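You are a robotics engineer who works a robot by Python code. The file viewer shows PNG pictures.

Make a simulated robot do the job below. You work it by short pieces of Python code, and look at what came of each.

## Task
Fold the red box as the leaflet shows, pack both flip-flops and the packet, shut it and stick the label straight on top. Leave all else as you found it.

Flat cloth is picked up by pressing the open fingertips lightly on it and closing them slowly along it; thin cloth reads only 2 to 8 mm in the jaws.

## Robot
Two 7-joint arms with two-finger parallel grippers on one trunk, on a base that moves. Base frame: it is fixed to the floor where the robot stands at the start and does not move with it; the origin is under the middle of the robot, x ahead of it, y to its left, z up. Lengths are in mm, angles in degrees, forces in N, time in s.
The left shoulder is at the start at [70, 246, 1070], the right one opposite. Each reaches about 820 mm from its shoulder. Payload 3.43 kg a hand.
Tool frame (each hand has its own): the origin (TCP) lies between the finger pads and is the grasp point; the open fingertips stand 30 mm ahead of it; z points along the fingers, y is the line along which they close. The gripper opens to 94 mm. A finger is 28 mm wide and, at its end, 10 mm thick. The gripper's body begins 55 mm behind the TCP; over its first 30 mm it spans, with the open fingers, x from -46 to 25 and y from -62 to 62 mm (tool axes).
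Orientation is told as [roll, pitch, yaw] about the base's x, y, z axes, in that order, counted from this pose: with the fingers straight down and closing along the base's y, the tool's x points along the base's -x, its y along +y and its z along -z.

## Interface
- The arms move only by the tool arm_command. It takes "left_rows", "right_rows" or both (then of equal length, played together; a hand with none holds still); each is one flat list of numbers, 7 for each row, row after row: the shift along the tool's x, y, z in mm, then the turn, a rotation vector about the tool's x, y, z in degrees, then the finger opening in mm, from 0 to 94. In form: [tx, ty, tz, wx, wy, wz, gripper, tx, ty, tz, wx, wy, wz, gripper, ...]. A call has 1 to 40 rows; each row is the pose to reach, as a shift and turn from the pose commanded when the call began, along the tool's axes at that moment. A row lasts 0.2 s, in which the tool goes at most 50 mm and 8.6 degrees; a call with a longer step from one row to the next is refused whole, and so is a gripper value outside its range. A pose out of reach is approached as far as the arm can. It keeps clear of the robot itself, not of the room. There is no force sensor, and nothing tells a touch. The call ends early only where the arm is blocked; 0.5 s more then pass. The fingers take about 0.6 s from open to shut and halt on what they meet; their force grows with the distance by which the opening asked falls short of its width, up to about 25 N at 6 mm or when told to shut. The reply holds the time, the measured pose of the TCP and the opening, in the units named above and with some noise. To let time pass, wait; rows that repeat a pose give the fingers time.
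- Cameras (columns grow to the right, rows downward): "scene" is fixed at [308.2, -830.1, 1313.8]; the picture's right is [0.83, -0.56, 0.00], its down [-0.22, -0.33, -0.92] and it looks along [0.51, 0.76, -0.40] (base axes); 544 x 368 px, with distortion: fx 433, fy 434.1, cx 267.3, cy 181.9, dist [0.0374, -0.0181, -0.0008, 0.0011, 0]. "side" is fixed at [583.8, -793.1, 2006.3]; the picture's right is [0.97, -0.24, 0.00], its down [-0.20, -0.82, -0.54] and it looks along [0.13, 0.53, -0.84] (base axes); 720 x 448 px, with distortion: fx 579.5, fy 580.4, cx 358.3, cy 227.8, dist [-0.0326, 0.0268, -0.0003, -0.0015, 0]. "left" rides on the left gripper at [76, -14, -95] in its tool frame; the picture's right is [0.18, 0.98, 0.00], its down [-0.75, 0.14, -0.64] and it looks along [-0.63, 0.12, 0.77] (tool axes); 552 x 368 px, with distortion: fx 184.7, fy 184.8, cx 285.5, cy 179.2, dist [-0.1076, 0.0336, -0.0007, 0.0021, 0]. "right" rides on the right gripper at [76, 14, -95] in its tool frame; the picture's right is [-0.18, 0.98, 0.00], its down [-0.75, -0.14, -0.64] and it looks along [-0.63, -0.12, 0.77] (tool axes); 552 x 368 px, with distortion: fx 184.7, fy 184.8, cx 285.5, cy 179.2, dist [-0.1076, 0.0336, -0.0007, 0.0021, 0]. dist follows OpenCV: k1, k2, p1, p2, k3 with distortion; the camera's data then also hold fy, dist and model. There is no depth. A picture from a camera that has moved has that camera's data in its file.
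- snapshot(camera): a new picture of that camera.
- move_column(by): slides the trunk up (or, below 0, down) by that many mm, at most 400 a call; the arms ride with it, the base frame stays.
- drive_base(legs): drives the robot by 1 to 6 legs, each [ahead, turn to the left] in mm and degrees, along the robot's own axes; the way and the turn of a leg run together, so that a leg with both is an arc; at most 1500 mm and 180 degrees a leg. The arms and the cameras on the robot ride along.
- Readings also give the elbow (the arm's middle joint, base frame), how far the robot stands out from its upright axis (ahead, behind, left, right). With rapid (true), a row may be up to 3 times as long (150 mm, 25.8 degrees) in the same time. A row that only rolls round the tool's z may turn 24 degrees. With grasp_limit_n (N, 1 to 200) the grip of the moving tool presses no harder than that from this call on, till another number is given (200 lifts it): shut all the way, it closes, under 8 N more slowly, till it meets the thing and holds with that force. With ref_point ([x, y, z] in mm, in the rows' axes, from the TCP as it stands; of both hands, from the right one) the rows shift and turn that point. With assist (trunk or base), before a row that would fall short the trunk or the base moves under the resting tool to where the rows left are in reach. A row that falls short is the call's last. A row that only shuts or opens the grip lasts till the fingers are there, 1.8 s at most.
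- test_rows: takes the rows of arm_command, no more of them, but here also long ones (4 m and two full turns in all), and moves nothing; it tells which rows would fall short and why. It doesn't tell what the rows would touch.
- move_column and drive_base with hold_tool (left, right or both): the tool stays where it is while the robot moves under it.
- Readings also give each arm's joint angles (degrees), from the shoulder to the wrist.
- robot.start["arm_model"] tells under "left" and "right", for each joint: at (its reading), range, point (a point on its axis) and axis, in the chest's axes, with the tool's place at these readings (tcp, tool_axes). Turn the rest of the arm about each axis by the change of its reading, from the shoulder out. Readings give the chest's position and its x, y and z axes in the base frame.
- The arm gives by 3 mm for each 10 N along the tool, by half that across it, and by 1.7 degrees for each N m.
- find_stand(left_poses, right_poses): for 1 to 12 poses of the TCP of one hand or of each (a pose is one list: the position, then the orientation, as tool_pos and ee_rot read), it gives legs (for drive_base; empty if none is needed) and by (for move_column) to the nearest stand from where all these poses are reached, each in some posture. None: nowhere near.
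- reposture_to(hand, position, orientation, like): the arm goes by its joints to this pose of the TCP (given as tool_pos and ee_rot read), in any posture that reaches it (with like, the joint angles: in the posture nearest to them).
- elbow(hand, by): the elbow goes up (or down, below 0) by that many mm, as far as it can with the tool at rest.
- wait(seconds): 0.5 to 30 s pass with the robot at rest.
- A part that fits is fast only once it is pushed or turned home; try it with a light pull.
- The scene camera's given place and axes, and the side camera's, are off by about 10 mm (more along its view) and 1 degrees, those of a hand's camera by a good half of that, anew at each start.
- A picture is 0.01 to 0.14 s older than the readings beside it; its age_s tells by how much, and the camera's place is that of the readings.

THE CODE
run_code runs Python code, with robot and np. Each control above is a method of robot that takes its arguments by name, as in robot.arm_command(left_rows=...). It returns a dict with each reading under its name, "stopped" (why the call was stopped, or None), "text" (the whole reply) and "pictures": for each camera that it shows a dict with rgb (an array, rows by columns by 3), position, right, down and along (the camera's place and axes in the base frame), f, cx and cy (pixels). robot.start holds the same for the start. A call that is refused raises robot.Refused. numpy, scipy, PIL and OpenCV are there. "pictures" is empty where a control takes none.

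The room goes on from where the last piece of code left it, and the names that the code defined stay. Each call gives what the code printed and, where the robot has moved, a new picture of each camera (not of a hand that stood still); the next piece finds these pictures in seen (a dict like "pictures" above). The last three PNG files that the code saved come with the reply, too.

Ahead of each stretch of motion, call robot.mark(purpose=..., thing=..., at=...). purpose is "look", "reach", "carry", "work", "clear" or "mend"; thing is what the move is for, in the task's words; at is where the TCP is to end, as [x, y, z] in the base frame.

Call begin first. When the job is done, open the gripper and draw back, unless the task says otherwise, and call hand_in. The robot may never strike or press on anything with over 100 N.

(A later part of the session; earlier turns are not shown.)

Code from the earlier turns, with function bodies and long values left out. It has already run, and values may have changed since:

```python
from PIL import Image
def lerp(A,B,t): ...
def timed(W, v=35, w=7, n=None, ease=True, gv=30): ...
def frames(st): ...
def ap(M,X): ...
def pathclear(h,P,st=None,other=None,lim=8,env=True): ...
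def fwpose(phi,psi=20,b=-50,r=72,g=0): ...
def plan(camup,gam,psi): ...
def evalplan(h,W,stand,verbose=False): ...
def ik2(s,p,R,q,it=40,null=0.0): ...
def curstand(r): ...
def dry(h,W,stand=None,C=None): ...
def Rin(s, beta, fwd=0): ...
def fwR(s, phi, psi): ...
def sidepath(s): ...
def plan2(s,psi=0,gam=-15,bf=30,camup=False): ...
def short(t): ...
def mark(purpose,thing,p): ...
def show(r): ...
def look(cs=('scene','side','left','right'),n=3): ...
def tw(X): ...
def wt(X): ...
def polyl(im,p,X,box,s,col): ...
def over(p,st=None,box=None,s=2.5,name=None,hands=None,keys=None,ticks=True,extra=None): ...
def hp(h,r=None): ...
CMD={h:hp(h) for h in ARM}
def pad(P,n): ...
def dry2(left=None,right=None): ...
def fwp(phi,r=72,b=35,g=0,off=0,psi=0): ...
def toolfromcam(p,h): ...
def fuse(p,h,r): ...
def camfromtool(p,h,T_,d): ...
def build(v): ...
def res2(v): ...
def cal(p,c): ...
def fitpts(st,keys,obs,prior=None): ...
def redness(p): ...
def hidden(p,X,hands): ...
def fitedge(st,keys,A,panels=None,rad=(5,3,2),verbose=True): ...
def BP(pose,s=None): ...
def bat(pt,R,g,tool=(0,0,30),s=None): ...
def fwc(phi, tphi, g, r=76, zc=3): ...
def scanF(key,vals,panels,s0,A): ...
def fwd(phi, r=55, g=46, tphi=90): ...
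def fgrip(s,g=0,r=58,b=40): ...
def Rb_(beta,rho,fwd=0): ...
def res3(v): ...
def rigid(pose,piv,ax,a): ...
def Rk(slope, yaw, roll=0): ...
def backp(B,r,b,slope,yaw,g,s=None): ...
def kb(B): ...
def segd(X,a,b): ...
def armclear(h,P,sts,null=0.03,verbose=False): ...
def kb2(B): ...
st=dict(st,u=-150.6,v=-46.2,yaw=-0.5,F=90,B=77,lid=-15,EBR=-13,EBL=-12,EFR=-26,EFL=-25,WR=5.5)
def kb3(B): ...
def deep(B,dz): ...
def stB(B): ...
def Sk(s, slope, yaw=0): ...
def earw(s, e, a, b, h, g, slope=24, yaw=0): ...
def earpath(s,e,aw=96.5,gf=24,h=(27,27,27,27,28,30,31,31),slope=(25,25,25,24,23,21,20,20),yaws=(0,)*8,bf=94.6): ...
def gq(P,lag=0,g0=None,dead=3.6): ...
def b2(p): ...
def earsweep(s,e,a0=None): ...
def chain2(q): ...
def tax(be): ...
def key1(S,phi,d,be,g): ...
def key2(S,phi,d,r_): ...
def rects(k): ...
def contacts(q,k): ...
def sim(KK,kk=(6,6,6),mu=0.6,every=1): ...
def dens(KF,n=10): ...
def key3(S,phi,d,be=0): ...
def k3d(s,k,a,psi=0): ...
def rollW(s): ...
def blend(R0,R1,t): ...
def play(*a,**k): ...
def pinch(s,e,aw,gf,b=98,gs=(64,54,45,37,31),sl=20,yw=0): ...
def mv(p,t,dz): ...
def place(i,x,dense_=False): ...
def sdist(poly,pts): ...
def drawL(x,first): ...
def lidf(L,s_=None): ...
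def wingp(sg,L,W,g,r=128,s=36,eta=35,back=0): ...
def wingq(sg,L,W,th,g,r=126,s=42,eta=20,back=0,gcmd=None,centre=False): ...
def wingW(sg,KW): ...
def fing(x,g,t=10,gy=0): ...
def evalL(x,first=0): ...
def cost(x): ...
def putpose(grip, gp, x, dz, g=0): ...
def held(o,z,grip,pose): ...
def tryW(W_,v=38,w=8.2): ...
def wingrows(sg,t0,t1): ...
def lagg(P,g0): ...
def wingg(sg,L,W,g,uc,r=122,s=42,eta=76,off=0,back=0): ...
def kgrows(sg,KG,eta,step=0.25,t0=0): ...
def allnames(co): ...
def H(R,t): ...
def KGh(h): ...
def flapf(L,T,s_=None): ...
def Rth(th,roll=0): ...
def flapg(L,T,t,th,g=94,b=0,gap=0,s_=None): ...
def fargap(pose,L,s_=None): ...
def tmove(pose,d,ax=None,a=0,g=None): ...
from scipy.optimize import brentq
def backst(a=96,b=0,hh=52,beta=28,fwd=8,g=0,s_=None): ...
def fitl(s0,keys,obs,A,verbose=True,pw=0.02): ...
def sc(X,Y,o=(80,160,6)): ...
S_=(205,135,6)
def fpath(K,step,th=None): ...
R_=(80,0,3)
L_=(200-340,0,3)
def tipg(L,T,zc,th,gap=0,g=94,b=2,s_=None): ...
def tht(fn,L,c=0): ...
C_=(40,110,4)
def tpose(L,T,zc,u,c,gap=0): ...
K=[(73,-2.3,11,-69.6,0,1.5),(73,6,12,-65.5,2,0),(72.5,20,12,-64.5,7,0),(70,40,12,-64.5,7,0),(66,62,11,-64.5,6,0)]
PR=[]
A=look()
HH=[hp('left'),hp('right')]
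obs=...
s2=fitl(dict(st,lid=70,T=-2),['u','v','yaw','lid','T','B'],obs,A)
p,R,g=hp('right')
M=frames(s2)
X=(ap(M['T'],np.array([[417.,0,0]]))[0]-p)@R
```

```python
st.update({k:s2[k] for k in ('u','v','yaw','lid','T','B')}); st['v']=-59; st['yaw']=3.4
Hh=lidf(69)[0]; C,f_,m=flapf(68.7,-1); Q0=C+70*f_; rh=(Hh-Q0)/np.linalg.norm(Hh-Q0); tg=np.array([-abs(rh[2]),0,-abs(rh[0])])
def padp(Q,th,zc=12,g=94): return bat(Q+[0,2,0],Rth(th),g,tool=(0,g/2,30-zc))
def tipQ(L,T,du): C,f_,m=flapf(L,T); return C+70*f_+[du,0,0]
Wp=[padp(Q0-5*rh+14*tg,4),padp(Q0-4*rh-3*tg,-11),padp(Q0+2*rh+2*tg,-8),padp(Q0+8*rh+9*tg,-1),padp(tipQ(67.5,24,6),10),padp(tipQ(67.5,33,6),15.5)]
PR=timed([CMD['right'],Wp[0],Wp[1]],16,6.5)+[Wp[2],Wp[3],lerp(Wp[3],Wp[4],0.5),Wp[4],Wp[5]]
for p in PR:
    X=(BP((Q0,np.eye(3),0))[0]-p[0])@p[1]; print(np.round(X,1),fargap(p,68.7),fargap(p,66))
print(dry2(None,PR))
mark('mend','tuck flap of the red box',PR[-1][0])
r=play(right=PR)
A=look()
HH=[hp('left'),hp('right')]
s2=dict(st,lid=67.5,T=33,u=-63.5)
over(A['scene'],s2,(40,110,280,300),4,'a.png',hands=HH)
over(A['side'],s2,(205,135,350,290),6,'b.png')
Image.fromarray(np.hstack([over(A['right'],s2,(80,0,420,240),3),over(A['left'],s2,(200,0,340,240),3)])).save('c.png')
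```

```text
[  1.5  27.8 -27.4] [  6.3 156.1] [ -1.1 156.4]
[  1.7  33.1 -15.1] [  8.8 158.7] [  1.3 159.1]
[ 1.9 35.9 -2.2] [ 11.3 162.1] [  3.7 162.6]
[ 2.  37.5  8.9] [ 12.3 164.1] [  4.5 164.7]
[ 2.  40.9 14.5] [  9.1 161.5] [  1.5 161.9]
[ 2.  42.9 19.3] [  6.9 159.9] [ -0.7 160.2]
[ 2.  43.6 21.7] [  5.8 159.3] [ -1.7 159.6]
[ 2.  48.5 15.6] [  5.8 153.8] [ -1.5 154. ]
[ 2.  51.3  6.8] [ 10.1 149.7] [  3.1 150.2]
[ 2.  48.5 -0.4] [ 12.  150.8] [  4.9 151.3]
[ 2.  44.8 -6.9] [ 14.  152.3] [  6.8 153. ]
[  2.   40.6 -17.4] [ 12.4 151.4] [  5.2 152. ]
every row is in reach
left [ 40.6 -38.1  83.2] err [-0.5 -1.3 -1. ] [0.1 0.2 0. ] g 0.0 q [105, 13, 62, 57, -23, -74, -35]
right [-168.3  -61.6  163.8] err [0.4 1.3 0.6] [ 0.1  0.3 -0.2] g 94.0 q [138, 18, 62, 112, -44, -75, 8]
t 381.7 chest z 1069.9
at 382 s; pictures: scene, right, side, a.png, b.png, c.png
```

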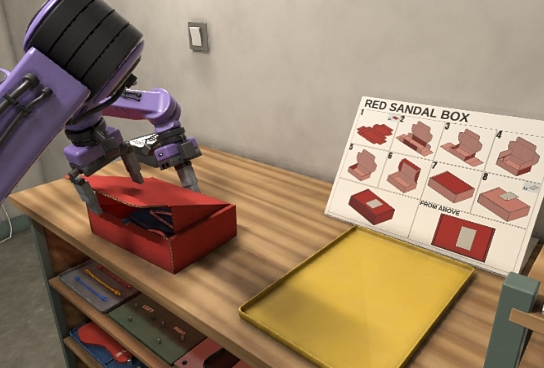

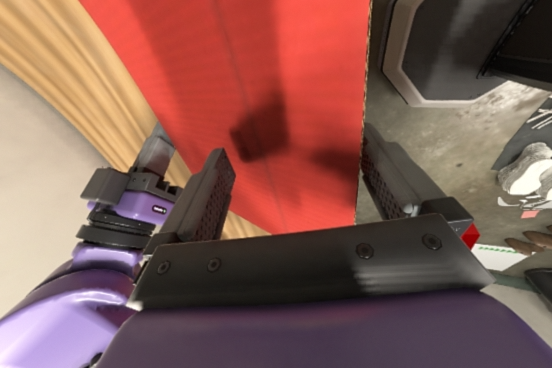

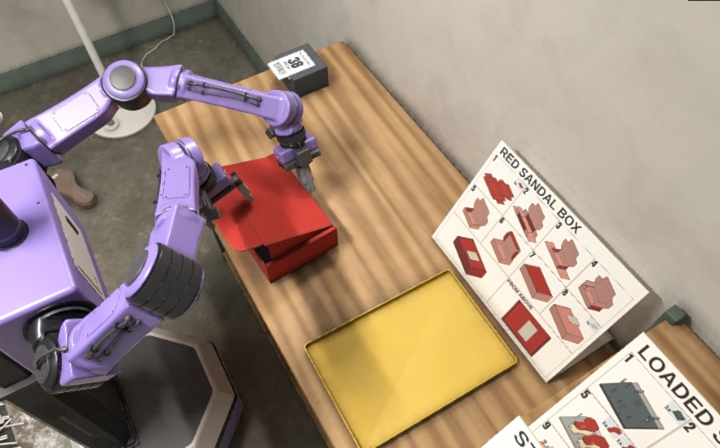

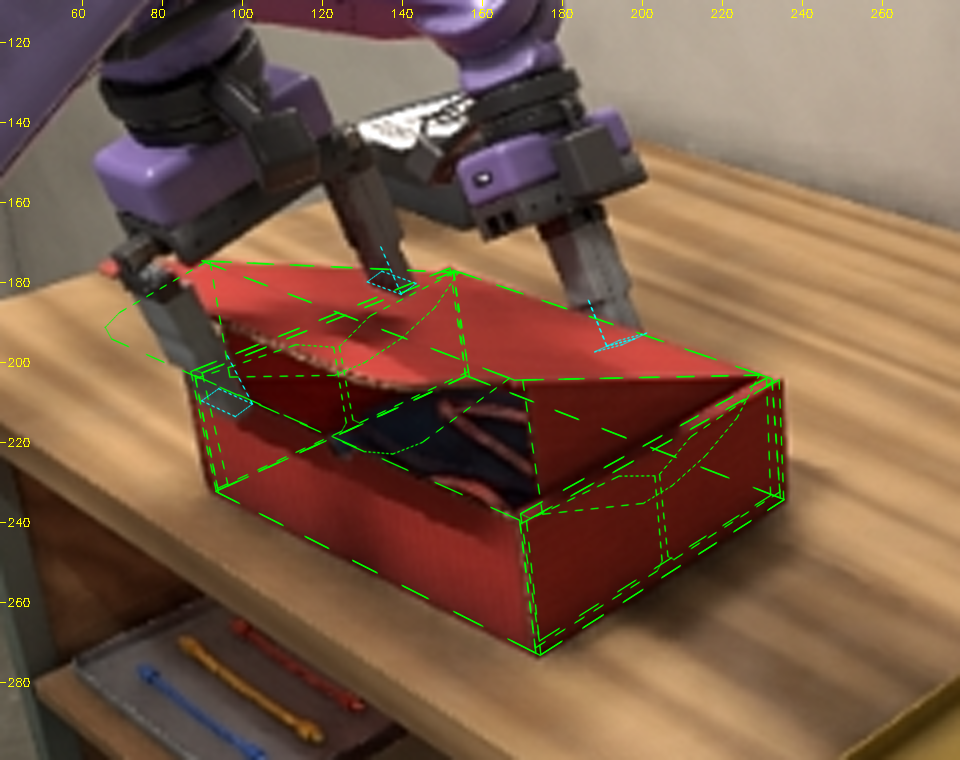

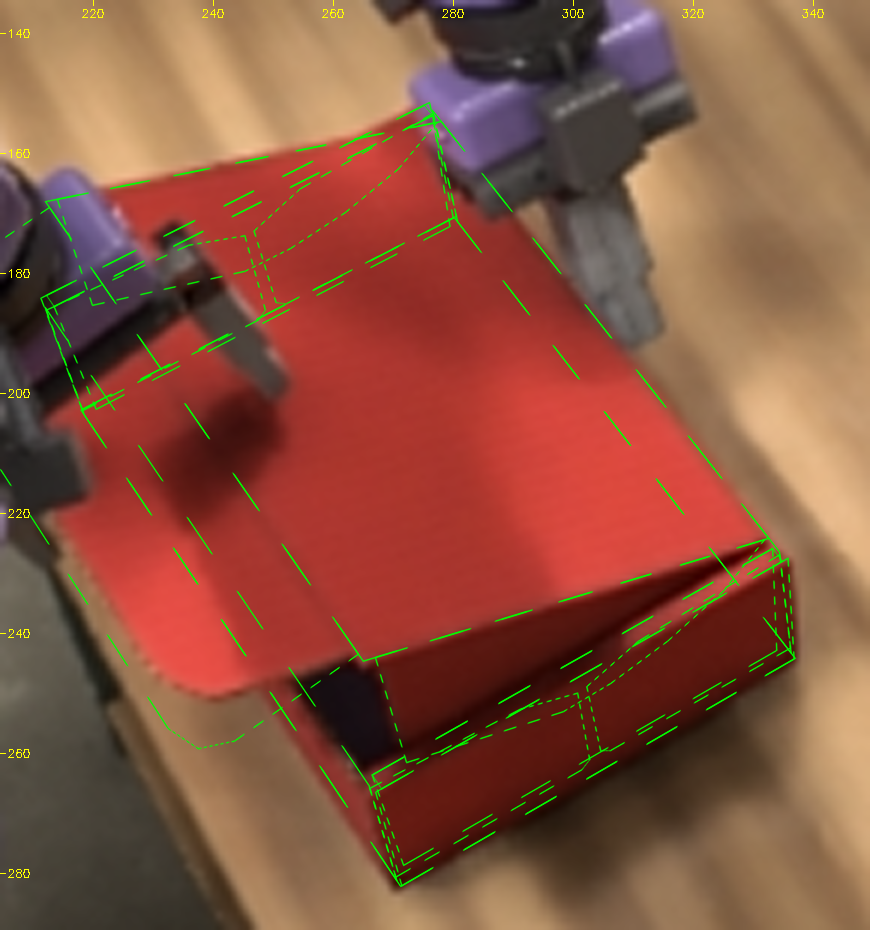

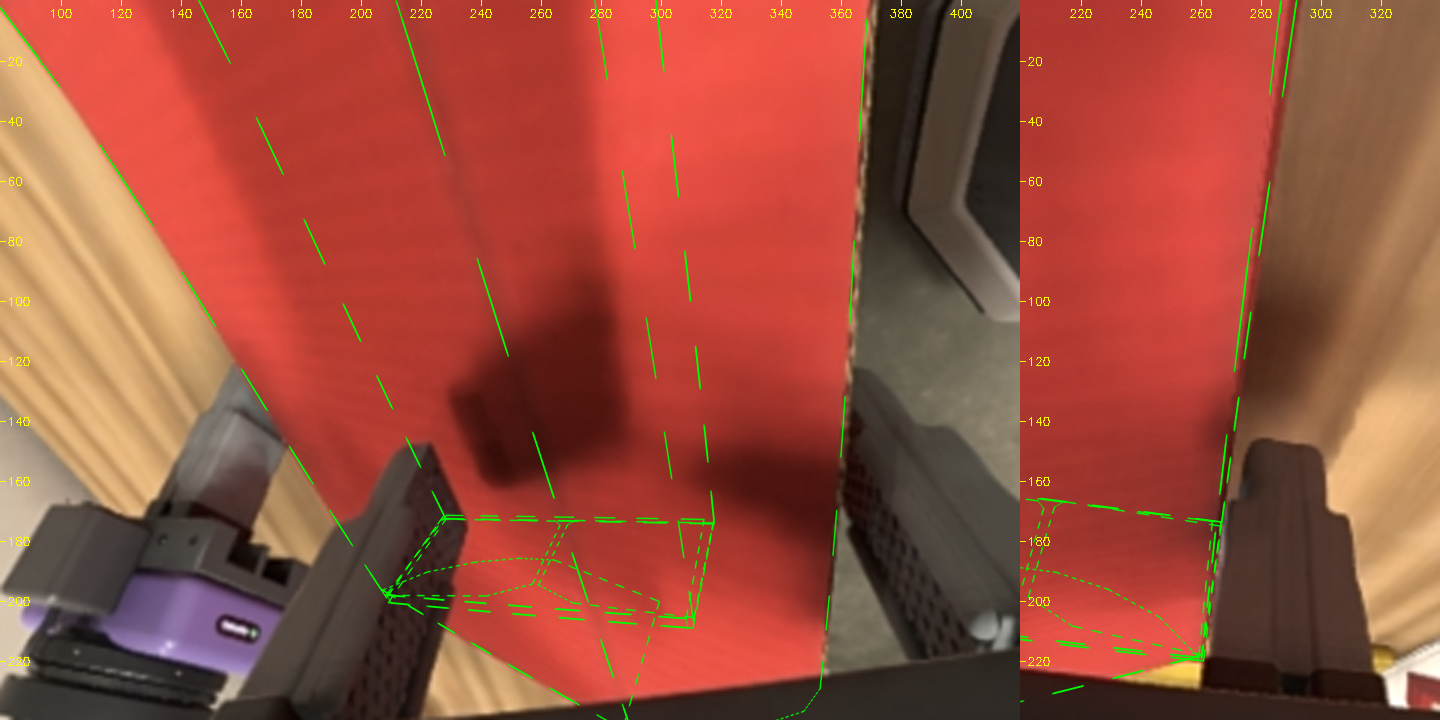

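```python
over(A['scene'],None,(55,160,250,285),5.5,'a.png')
over(A['side'],None,(205,135,350,290),6,'b.png')
Image.fromarray(np.hstack([over(A['right'],None,(80,0,420,240),3),over(A['left'],None,(200,0,340,240),3)])).save('c.png')
```

```text
at 382 s; pictures: a.png, b.png, c.png
```

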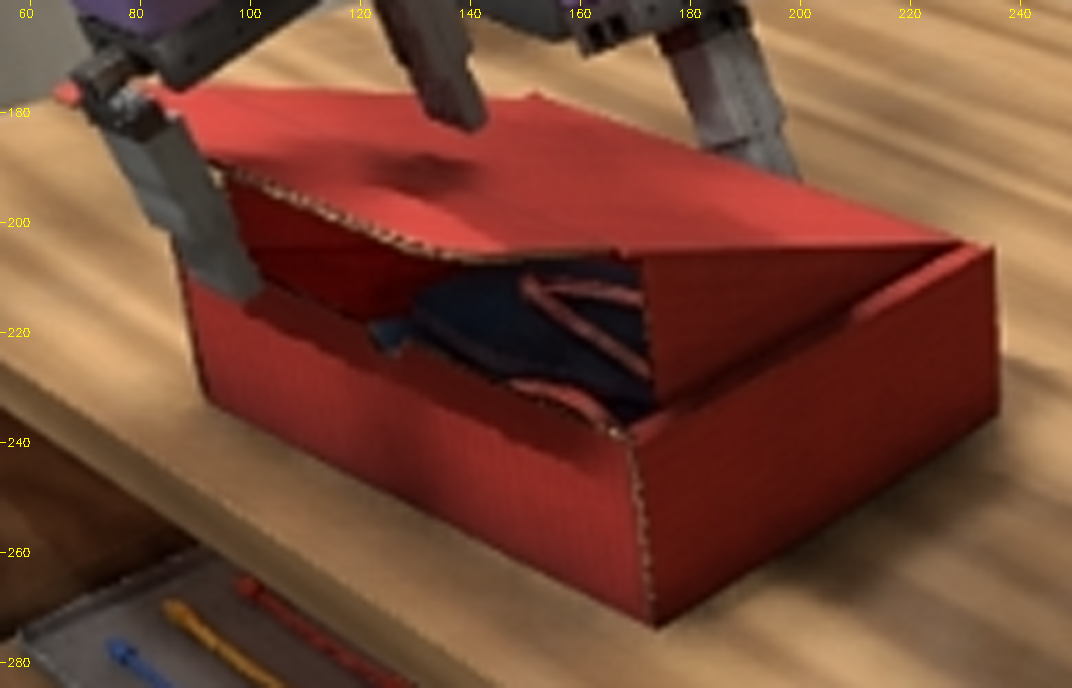

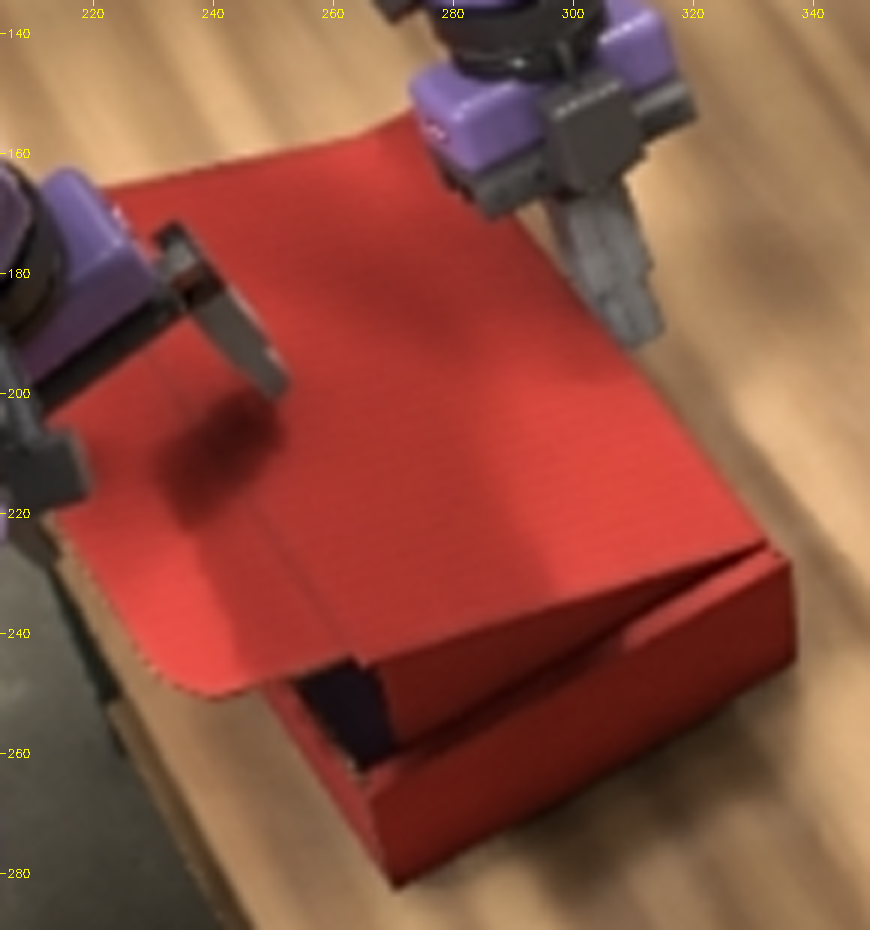

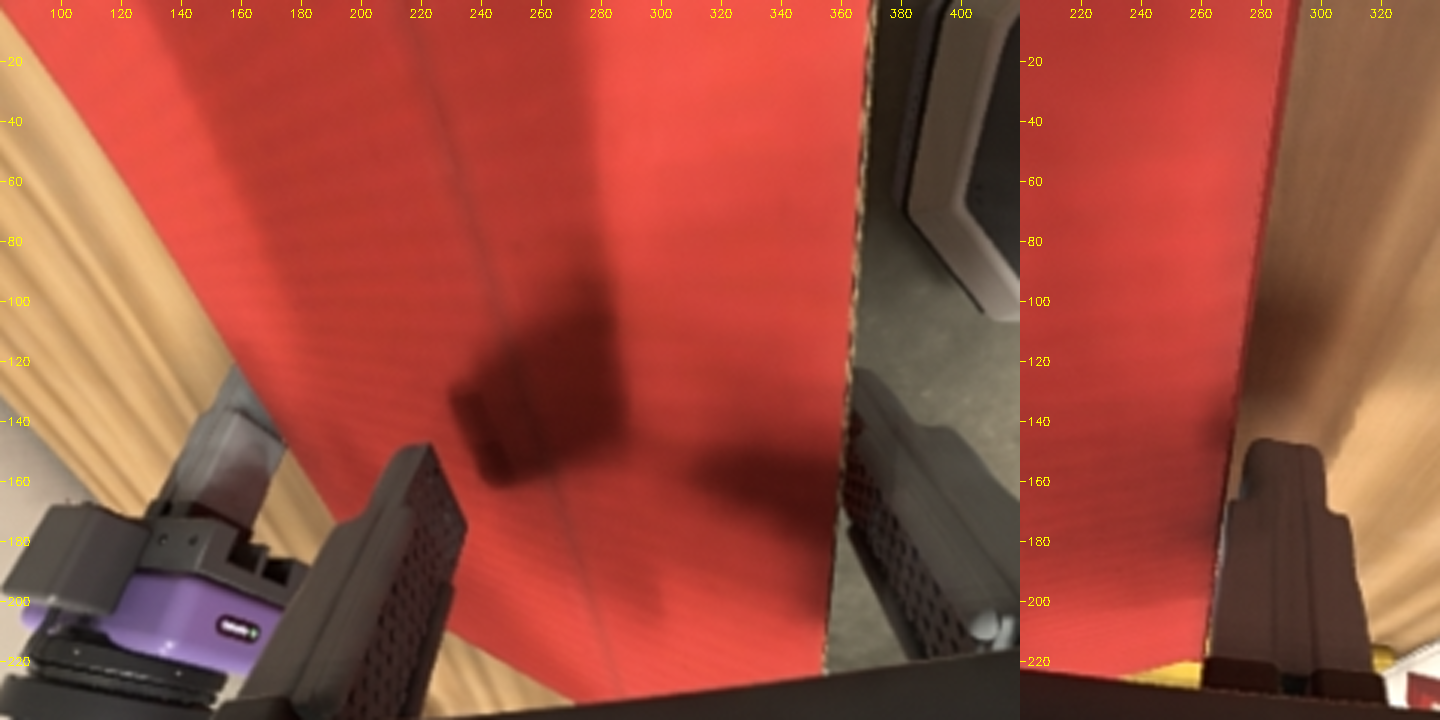

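```python
C_=(55,160,5.5)
obs=[('side',sc(397,890,S_),'base',(-91.5,-138,-1),None),('side',sc(797,661,S_),'base',(91.5,-138,-1),None),('side',sc(364,667,S_),'lid',(347,-126.5,-1),None),
 ('scene',sc(657,631,C_),'base',(-91.5,-138,-1),None),('scene',sc(1001,413,C_),'base',(91.5,-138,-1),None),('scene',sc(205,400,C_),'base',(-92,137,-1),None),
 ('scene',sc(260,182,C_),'T',(417,-103,0),(417,103,0)),('scene',sc(400,243,C_),'T',(417,-103,0),(417,103,0)),('scene',sc(622,254,C_),'lid',(347,-126.5,0),None),
 ('right',sc(0,2,R_),'lid',(167,-126,-1),(167,126,-1)),('right',sc(332,520,R_),'lid',(167,-126,-1),(167,126,-1)),
 ('right',sc(410,10,R_),'lid',(347,-126,-1),(347,126,-1)),('right',sc(620,690,R_),'lid',(347,-126,-1),(347,126,-1)),
 ('right',sc(873,10,R_),'T',(417,-103,0),(417,103,0)),('right',sc(848,410,R_),'T',(417,-103,0),(417,103,0)),('right',sc(825,670,R_),'T',(417,-103,0),(417,103,0)),
 ('left',sc(1288,10,L_),'B',(167,-126,-1),(167,126,-1)),('left',sc(1221,520,L_),'B',(167,-126,-1),(167,126,-1)),
 ('left',sc(1299,10,L_),'base',(92,-126,-1),(92,137,-1))]
s2=fitl(dict(st,lid=68,T=0,u=-63),['u','v','yaw','lid','T','B'],obs,A)
p,R,g=hp('right'); M=frames(s2); X=(ap(M['T'],np.array([[417.,0,0]]))[0]-p)@R; print('tip in tool',np.round(X,1),'far',fargap((p,R,g),s2['lid'],s2))
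pathclear('left',[hp('left')],s2,lim=20)
over(A['left'],None,(250,140,300,230),12,'c.png')
```

```text
{'u': -63.9, 'v': -58.4, 'yaw': 3.4, 'lid': 68.5, 'T': -1.2, 'B': 91.1} [[0.5, -0.1], [-0.1, -0.2], [-0.4, -0.6], [0.5, -0.2], [-0.7, 0.2], [1.0, 0.7], [-0.4], [-1.1], [0.1, 0.3], [-2.0], [0.6], [-0.2], [0.8], [0.4], [0.3], [0.1], [-0.5], [0.2], [0.2]]
tip in tool [  3.3  38.  -12.1] far [ 10.1 156.6]
left 1 clear: fin-/B -1.0@0, fin-/lid -1.0@0, tip-/B 4.3@0, tip-/lid 4.7@0, tip+/B 14.3@0, tip+/lid 14.7@0, fin+/B 15.0@0, fin+/lid 15.0@0
at 382 s; pictures: c.png
```

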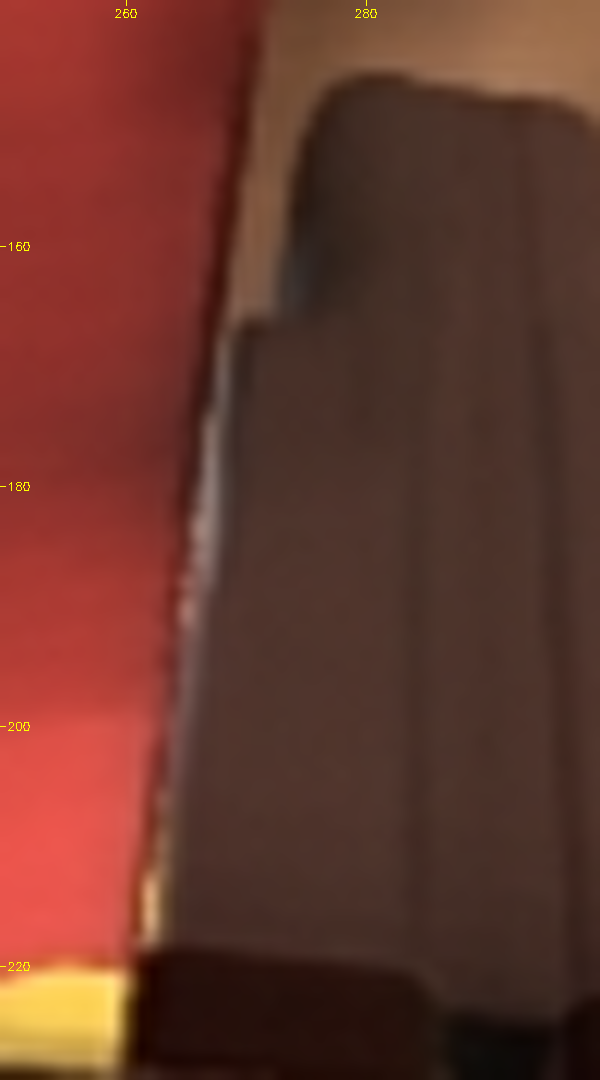

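```python
st.update({k:s2[k] for k in ('u','v','yaw','lid','T','B')})
def edgep(L,T,dl,zc,c):
    C,f_,m=flapf(L,T); Q=C+(71.3-dl)*f_
    th=brentq(lambda th: fargap(padp(Q,th,zc),L)[0]-c+1e-3,-60,70); return padp(Q,th,zc),th
K=[(68.5,-3,-2.5,9,1),(68.5,0.5,2,9,1),(68.5,5,5,9,1),(68.5,12,6,9,1),(68.5,20,6,9,1.5),(68.5,28,5.5,9,2),(68.3,36,4.5,9,2)]
E=[edgep(*k) for k in K]; print([round(e[1],1) for e in E])
mid=lerp(CMD['right'],E[0][0],0.5); mid=(mid[0]+[-3,0,0],mid[1],94)
PR=timed([CMD['right'],mid,E[0][0]],16,7)+[e[0] for e in E[1:]]
C,f_,m=flapf(68.5,-1.2); Q0=C+70*f_
for p in PR:
    X=(BP((Q0,np.eye(3),0))[0]-p[0])@p[1]; print(np.round(X,1),fargap(p,68.5))
print(dry2(None,PR))
mark('mend','tuck flap of the red box',PR[-1][0])
r=play(right=PR)
A=look()
HH=[hp('left'),hp('right')]
s2=dict(st,lid=68,T=36)
over(A['scene'],s2,(40,110,280,300),4,'a.png',hands=HH)
over(A['side'],s2,(205,135,350,290),6,'b.png')
Image.fromarray(np.hstack([over(A['right'],s2,(80,0,420,240),3),over(A['left'],s2,(200,0,340,240),3)])).save('c.png')
```

```text
[-15.7, -13.0, -9.9, -5.1, 0.7, 6.5, 12.0]
[  1.9  36.1 -13.2] [  8.5 156.9]
[ 2.  38.8 -5. ] [  5.9 157.6]
[ 2.1 40.6  3.7] [  3.6 158.7]
[ 2.1 42.9 12.9] [  2.2 158.6]
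[ 2.  43.6 20.3] [  1.3 158.9]
[ 2.  43.5 23.8] [  1.  159.3]
[ 2.  47.4 18.9] [  1. 155.]
[ 2.  49.4 13.1] [  1.  152.2]
[ 2.  48.6  4.8] [  1.  151.2]
[ 2.  46.  -4.3] [  1.5 150.9]
[  2.   42.3 -13.1] [  2.  150.9]
[  2.   38.2 -21. ] [  2.5 150.8]
every row is in reach
left [ 42.9 -35.4  85.1] err [1.9 1.3 0.9] [-0.1 -0.2  0.2] g 0.0 q [105, 13, 62, 56, -23, -74, -35]
right [-169.7  -62.9  158.8] err [-5.  -0.5  1.3] [0.  1.2 0.4] g 94.0 q [136, 17, 62, 109, -39, -77, 4]
t 384.6 chest z 1070.2
at 385 s; pictures: scene, right, side, a.png, b.png, c.png
```

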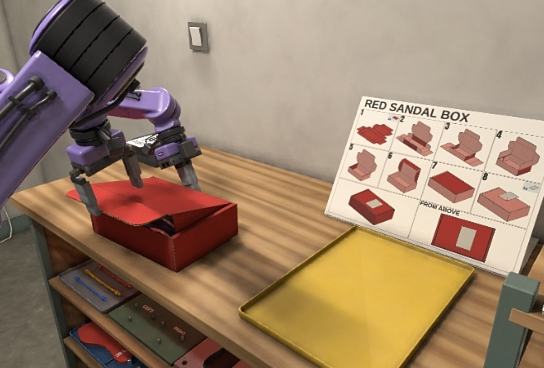

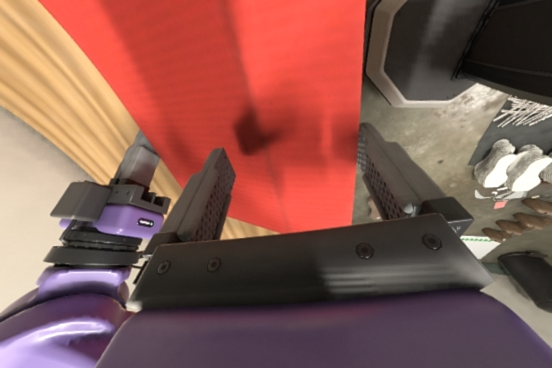

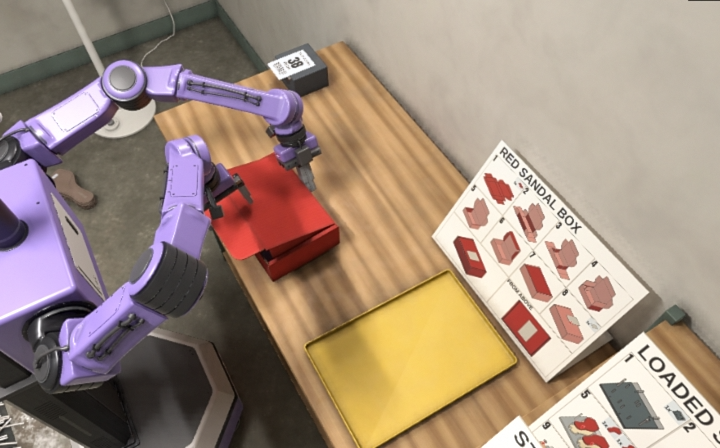

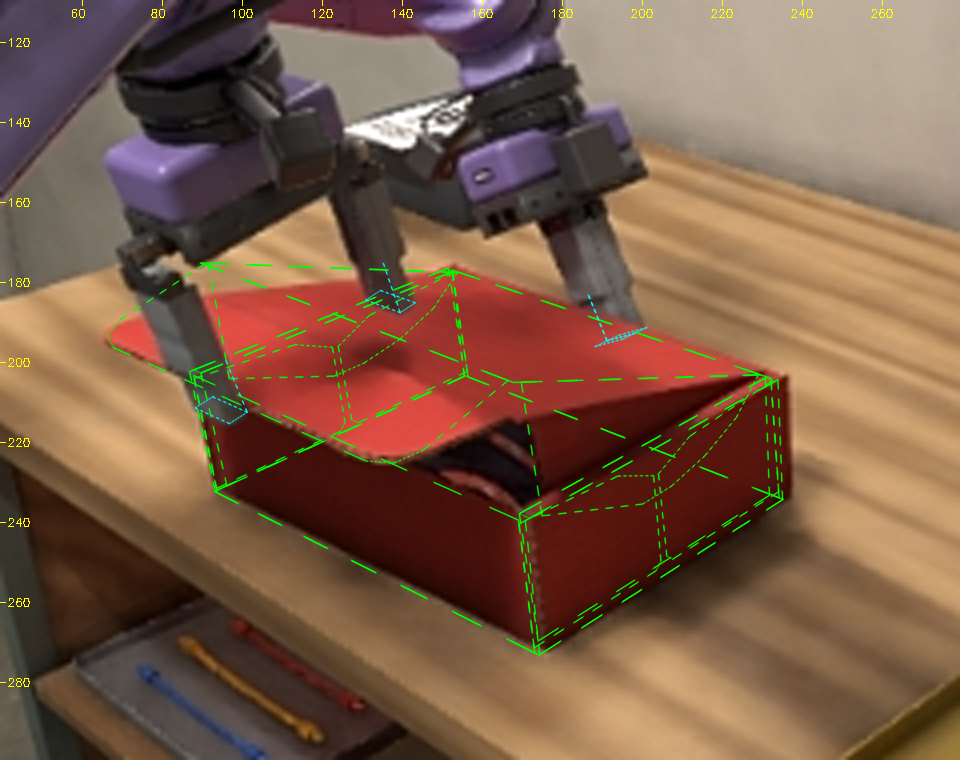

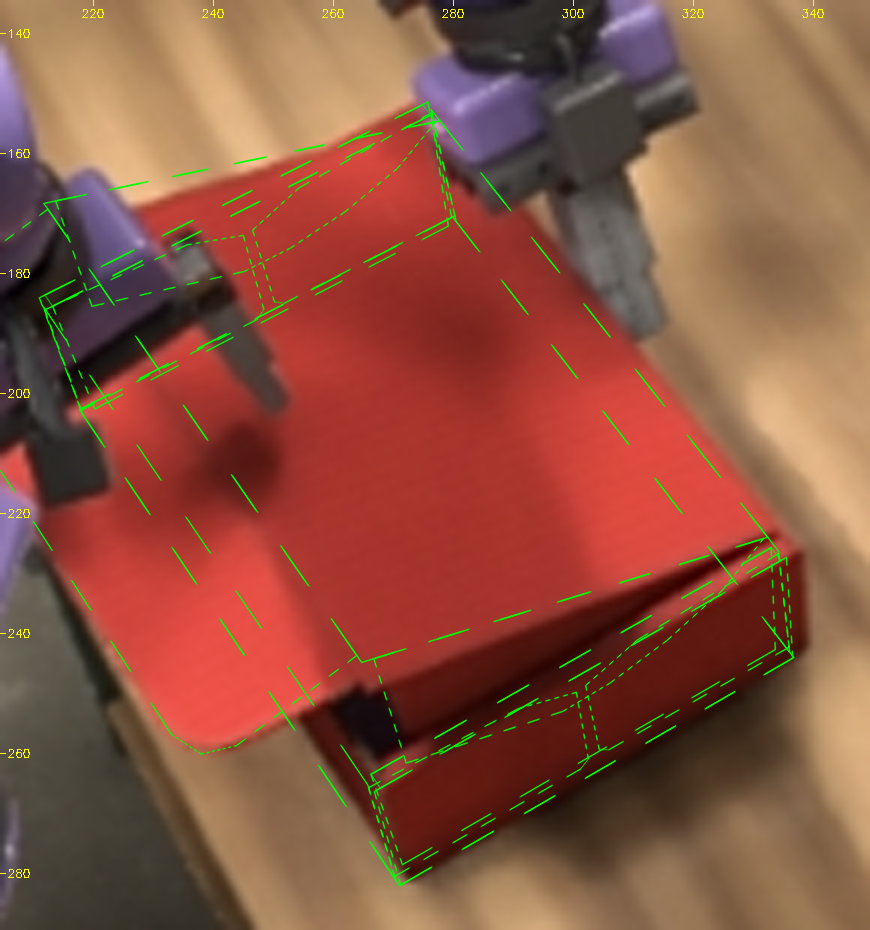

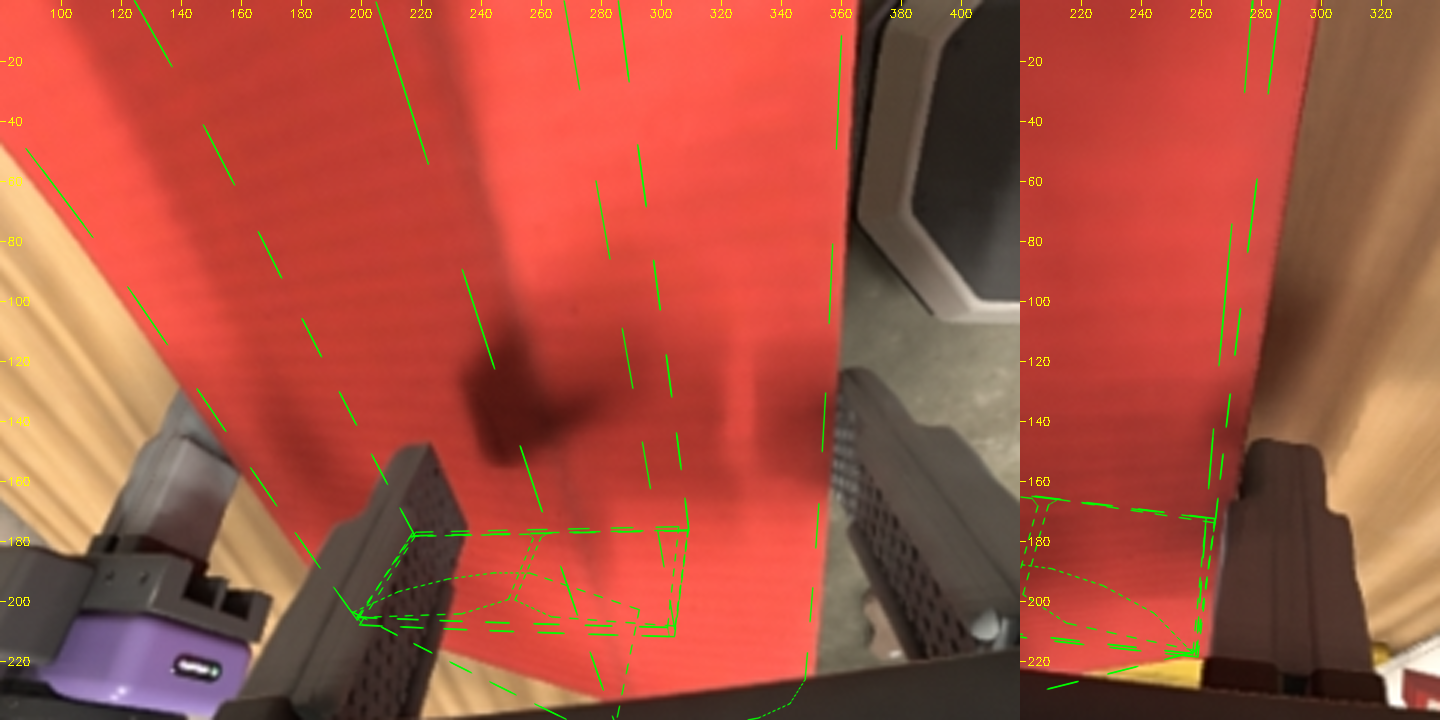

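```python
over(A['scene'],None,(55,160,250,285),5.5,'a.png')
over(A['side'],None,(205,135,350,290),6,'b.png')
Image.fromarray(np.hstack([over(A['right'],None,(80,0,420,240),3),over(A['left'],None,(200,0,340,240),3)])).save('c.png')
```

```text
at 385 s; pictures: a.png, b.png, c.png
```

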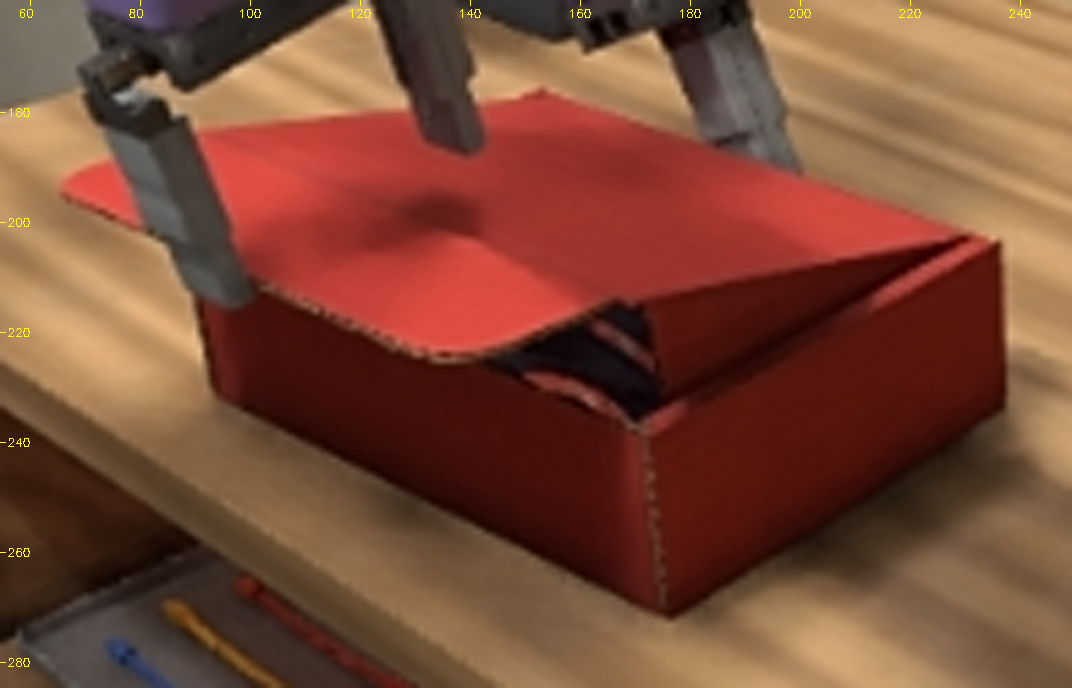

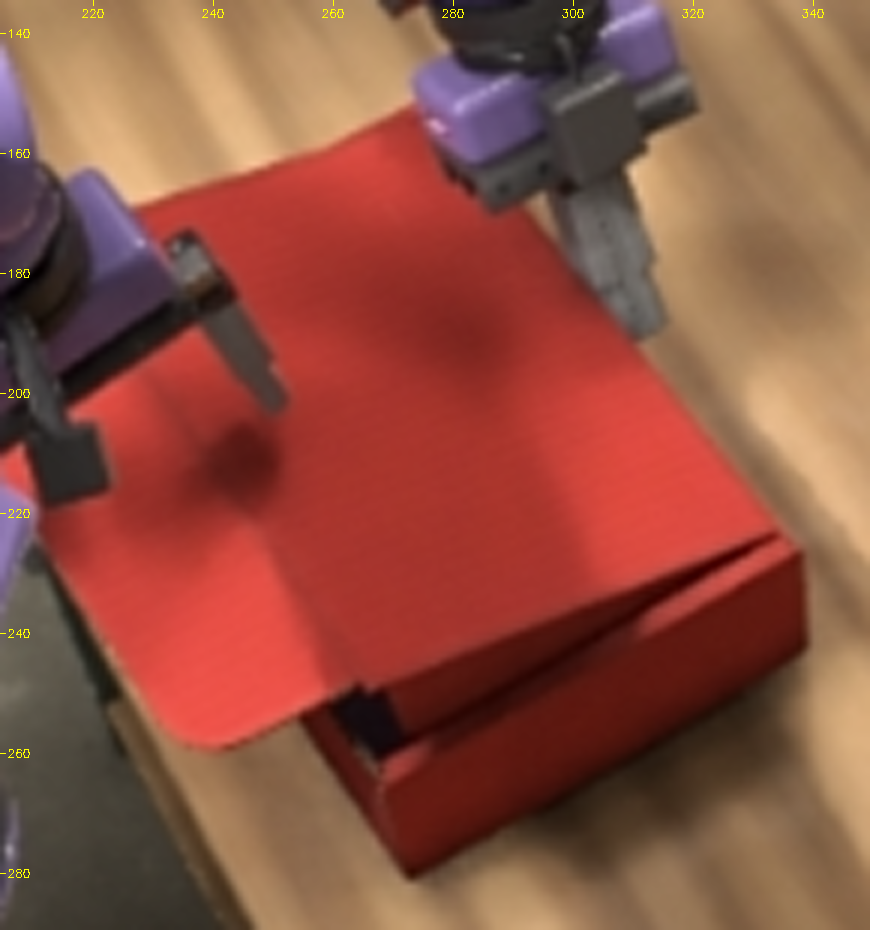

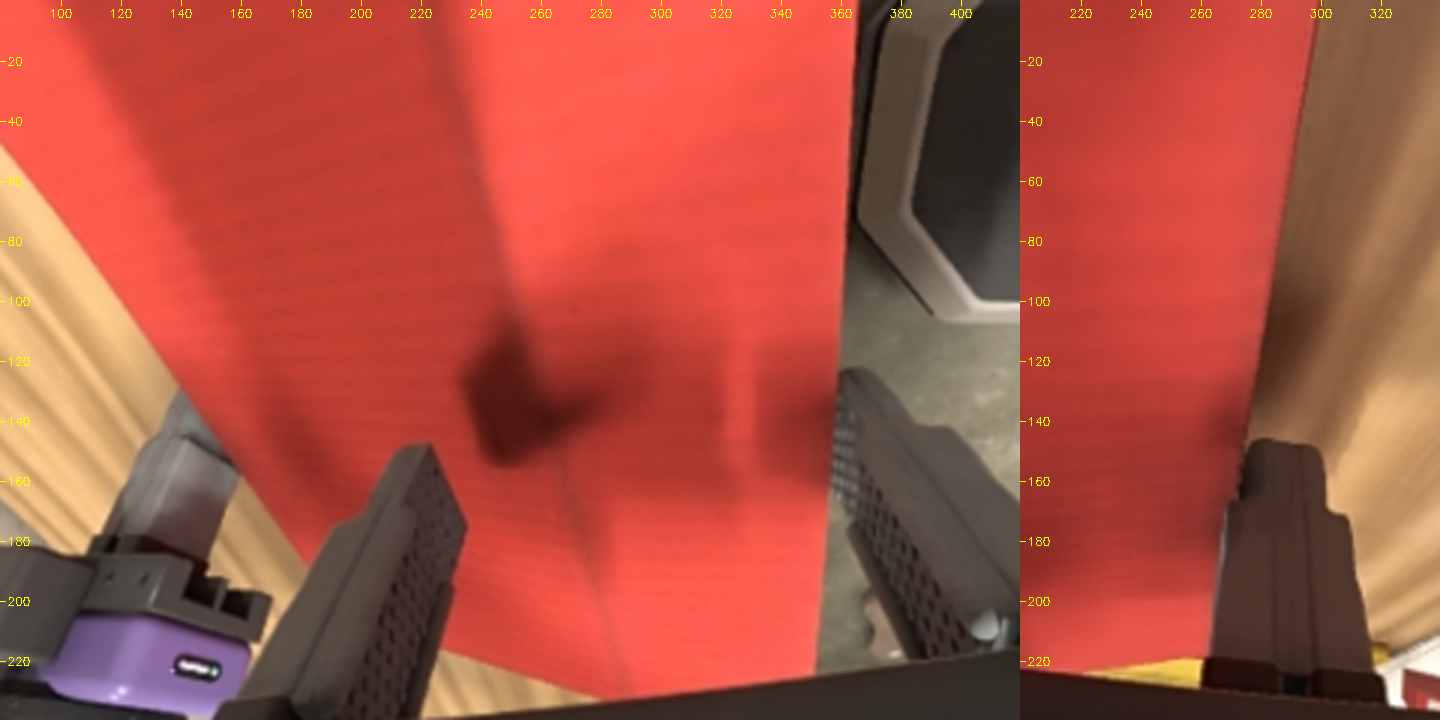

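```python
obs=[('side',sc(411,881,S_),'base',(-91.5,-138,-1),None),('side',sc(809,651,S_),'base',(91.5,-138,-1),None),('side',sc(368,692,S_),'lid',(347,-126.5,-1),None),
 ('scene',sc(670,620,C_),'base',(-91.5,-138,-1),None),('scene',sc(1008,406,C_),'base',(91.5,-138,-1),None),('scene',sc(215,396,C_),'base',(-92,137,-1),None),
 ('scene',sc(270,288,C_),'T',(417,-103,0),(417,103,0)),('scene',sc(400,348,C_),'T',(417,-103,0),(417,103,0)),('scene',sc(90,208,C_),'T',(417,-103,0),(417,103,0)),('scene',sc(628,305,C_),'lid',(347,-126.5,0),None),
 ('right',sc(0,142,R_),'lid',(167,-126,-1),(167,126,-1)),('right',sc(308,566,R_),'lid',(167,-126,-1),(167,126,-1)),
 ('right',sc(552,420,R_),'lid',(347,-126,-1),(347,126,-1)),('right',sc(625,690,R_),'lid',(347,-126,-1),(347,126,-1)),
 ('right',sc(856,10,R_),'T',(417,-103,-1),(417,103,-1)),('right',sc(838,360,R_),'T',(417,-103,-1),(417,103,-1)),('right',sc(816,670,R_),'T',(417,-103,-1),(417,103,-1)),
 ('left',sc(1314,10,L_),'B',(167,-126,-1),(167,126,-1)),('left',sc(1250,420,L_),'B',(167,-126,-1),(167,126,-1))]
s2=fitl(dict(st,lid=74,T=16,u=-58),['u','v','yaw','lid','T','B'],obs,A)
p,R,g=hp('right'); M=frames(s2); X=(ap(M['T'],np.array([[417.,0,0]]))[0]-p)@R; print('tip in tool',np.round(X,1),'far',fargap((p,R,g),s2['lid'],s2))
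pathclear('left',[hp('left')],s2,lim=20)
```

```text
{'u': -59.4, 'v': -56.8, 'yaw': 4.2, 'lid': 75.7, 'T': 10.4, 'B': 90.1} [[0.5, -0.0], [-0.5, -0.5], [0.7, -0.8], [0.5, 0.2], [-1.0, -0.0], [0.2, 0.9], [0.3], [-0.3], [0.7], [0.6, -0.6], [-0.7], [0.3], [-1.2], [1.9], [0.8], [1.3], [1.1], [-0.9], [0.1]]
tip in tool [ 2.2 48.5 24.3] far [ 18.7 159.9]
left 1 clear: fin-/B -0.9@0, fin-/lid -0.9@0, tip-/B 1.3@0, tip-/lid 1.4@0, tip+/B 11.3@0, tip+/lid 11.4@0, fin+/B 12.0@0, fin+/lid 12.0@0
at 385 s; pictures: none, as the robot has not moved
```

```python
st.update({k:s2[k] for k in ('u','v','yaw','lid','T','B')}); st['B']=90.3
def edgeq(L,T,zc,c,df):
    C,f_,m=flapf(L,T); Q=C+70*f_; d=lidf(L)[0]-Q; d/=np.linalg.norm(d)
    th=brentq(lambda th: fargap(padp(Q,th,zc),L)[0]-c+1e-3,-60,70); return padp(Q+d*df,th+0.2*df,zc),th
K=[(72.5,24,7,10,6),(69.5,36,7,7,6),(67,48,7,6,5),(64.5,60,7,5,5),(63,70,7,5,5)]
E=[edgeq(*k) for k in K]; print([round(e[1],1) for e in E])
PR=[e[0] for e in E]; PR=[lerp(CMD['right'],PR[0],0.5)]+PR
for p in [CMD['right']]+PR: print(np.round(b2(p[0]+p[1]@[0,47,23]),1))
print(dry2(None,PR))
mark('work','tuck flap of the red box',PR[-1][0])
r=play(right=PR)
A=look()
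HH=[hp('left'),hp('right')]
s2=dict(st,lid=63,T=70)
over(A['scene'],s2,(55,150,250,285),5.5,'a.png',hands=HH)
over(A['side'],s2,(205,135,350,290),6,'b.png')
Image.fromarray(np.hstack([over(A['right'],s2,(80,0,420,240),3),over(A['left'],s2,(200,0,340,240),3)])).save('c.png')
```

```text
[13.1, 16.9, 21.9, 25.8, 29.1]
[-146.6    2.5  125.3]
[-145.6    2.2  123.8]
[-144.7    2.   122.3]
[-139.6    2.   120.4]
[-133.6    2.   117.1]
[-124.6    2.   114.2]
[-116.     2.   110.4]
every row is in reach
left [ 42.  -35.9  86.4] err [0.9 0.9 2.2] [ 0.2 -0.1 -0.1] g 0.0 q [105, 13, 62, 56, -23, -74, -35]
right [-147.1  -60.5  153.8] err [-0.9  0.6 -0.1] [-0.1  0.7  0. ] g 94.0 q [141, 16, 58, 118, -64, -65, 16]
t 386.4 chest z 1069.4
at 386 s; pictures: scene, right, side, a.png, b.png, c.png
```

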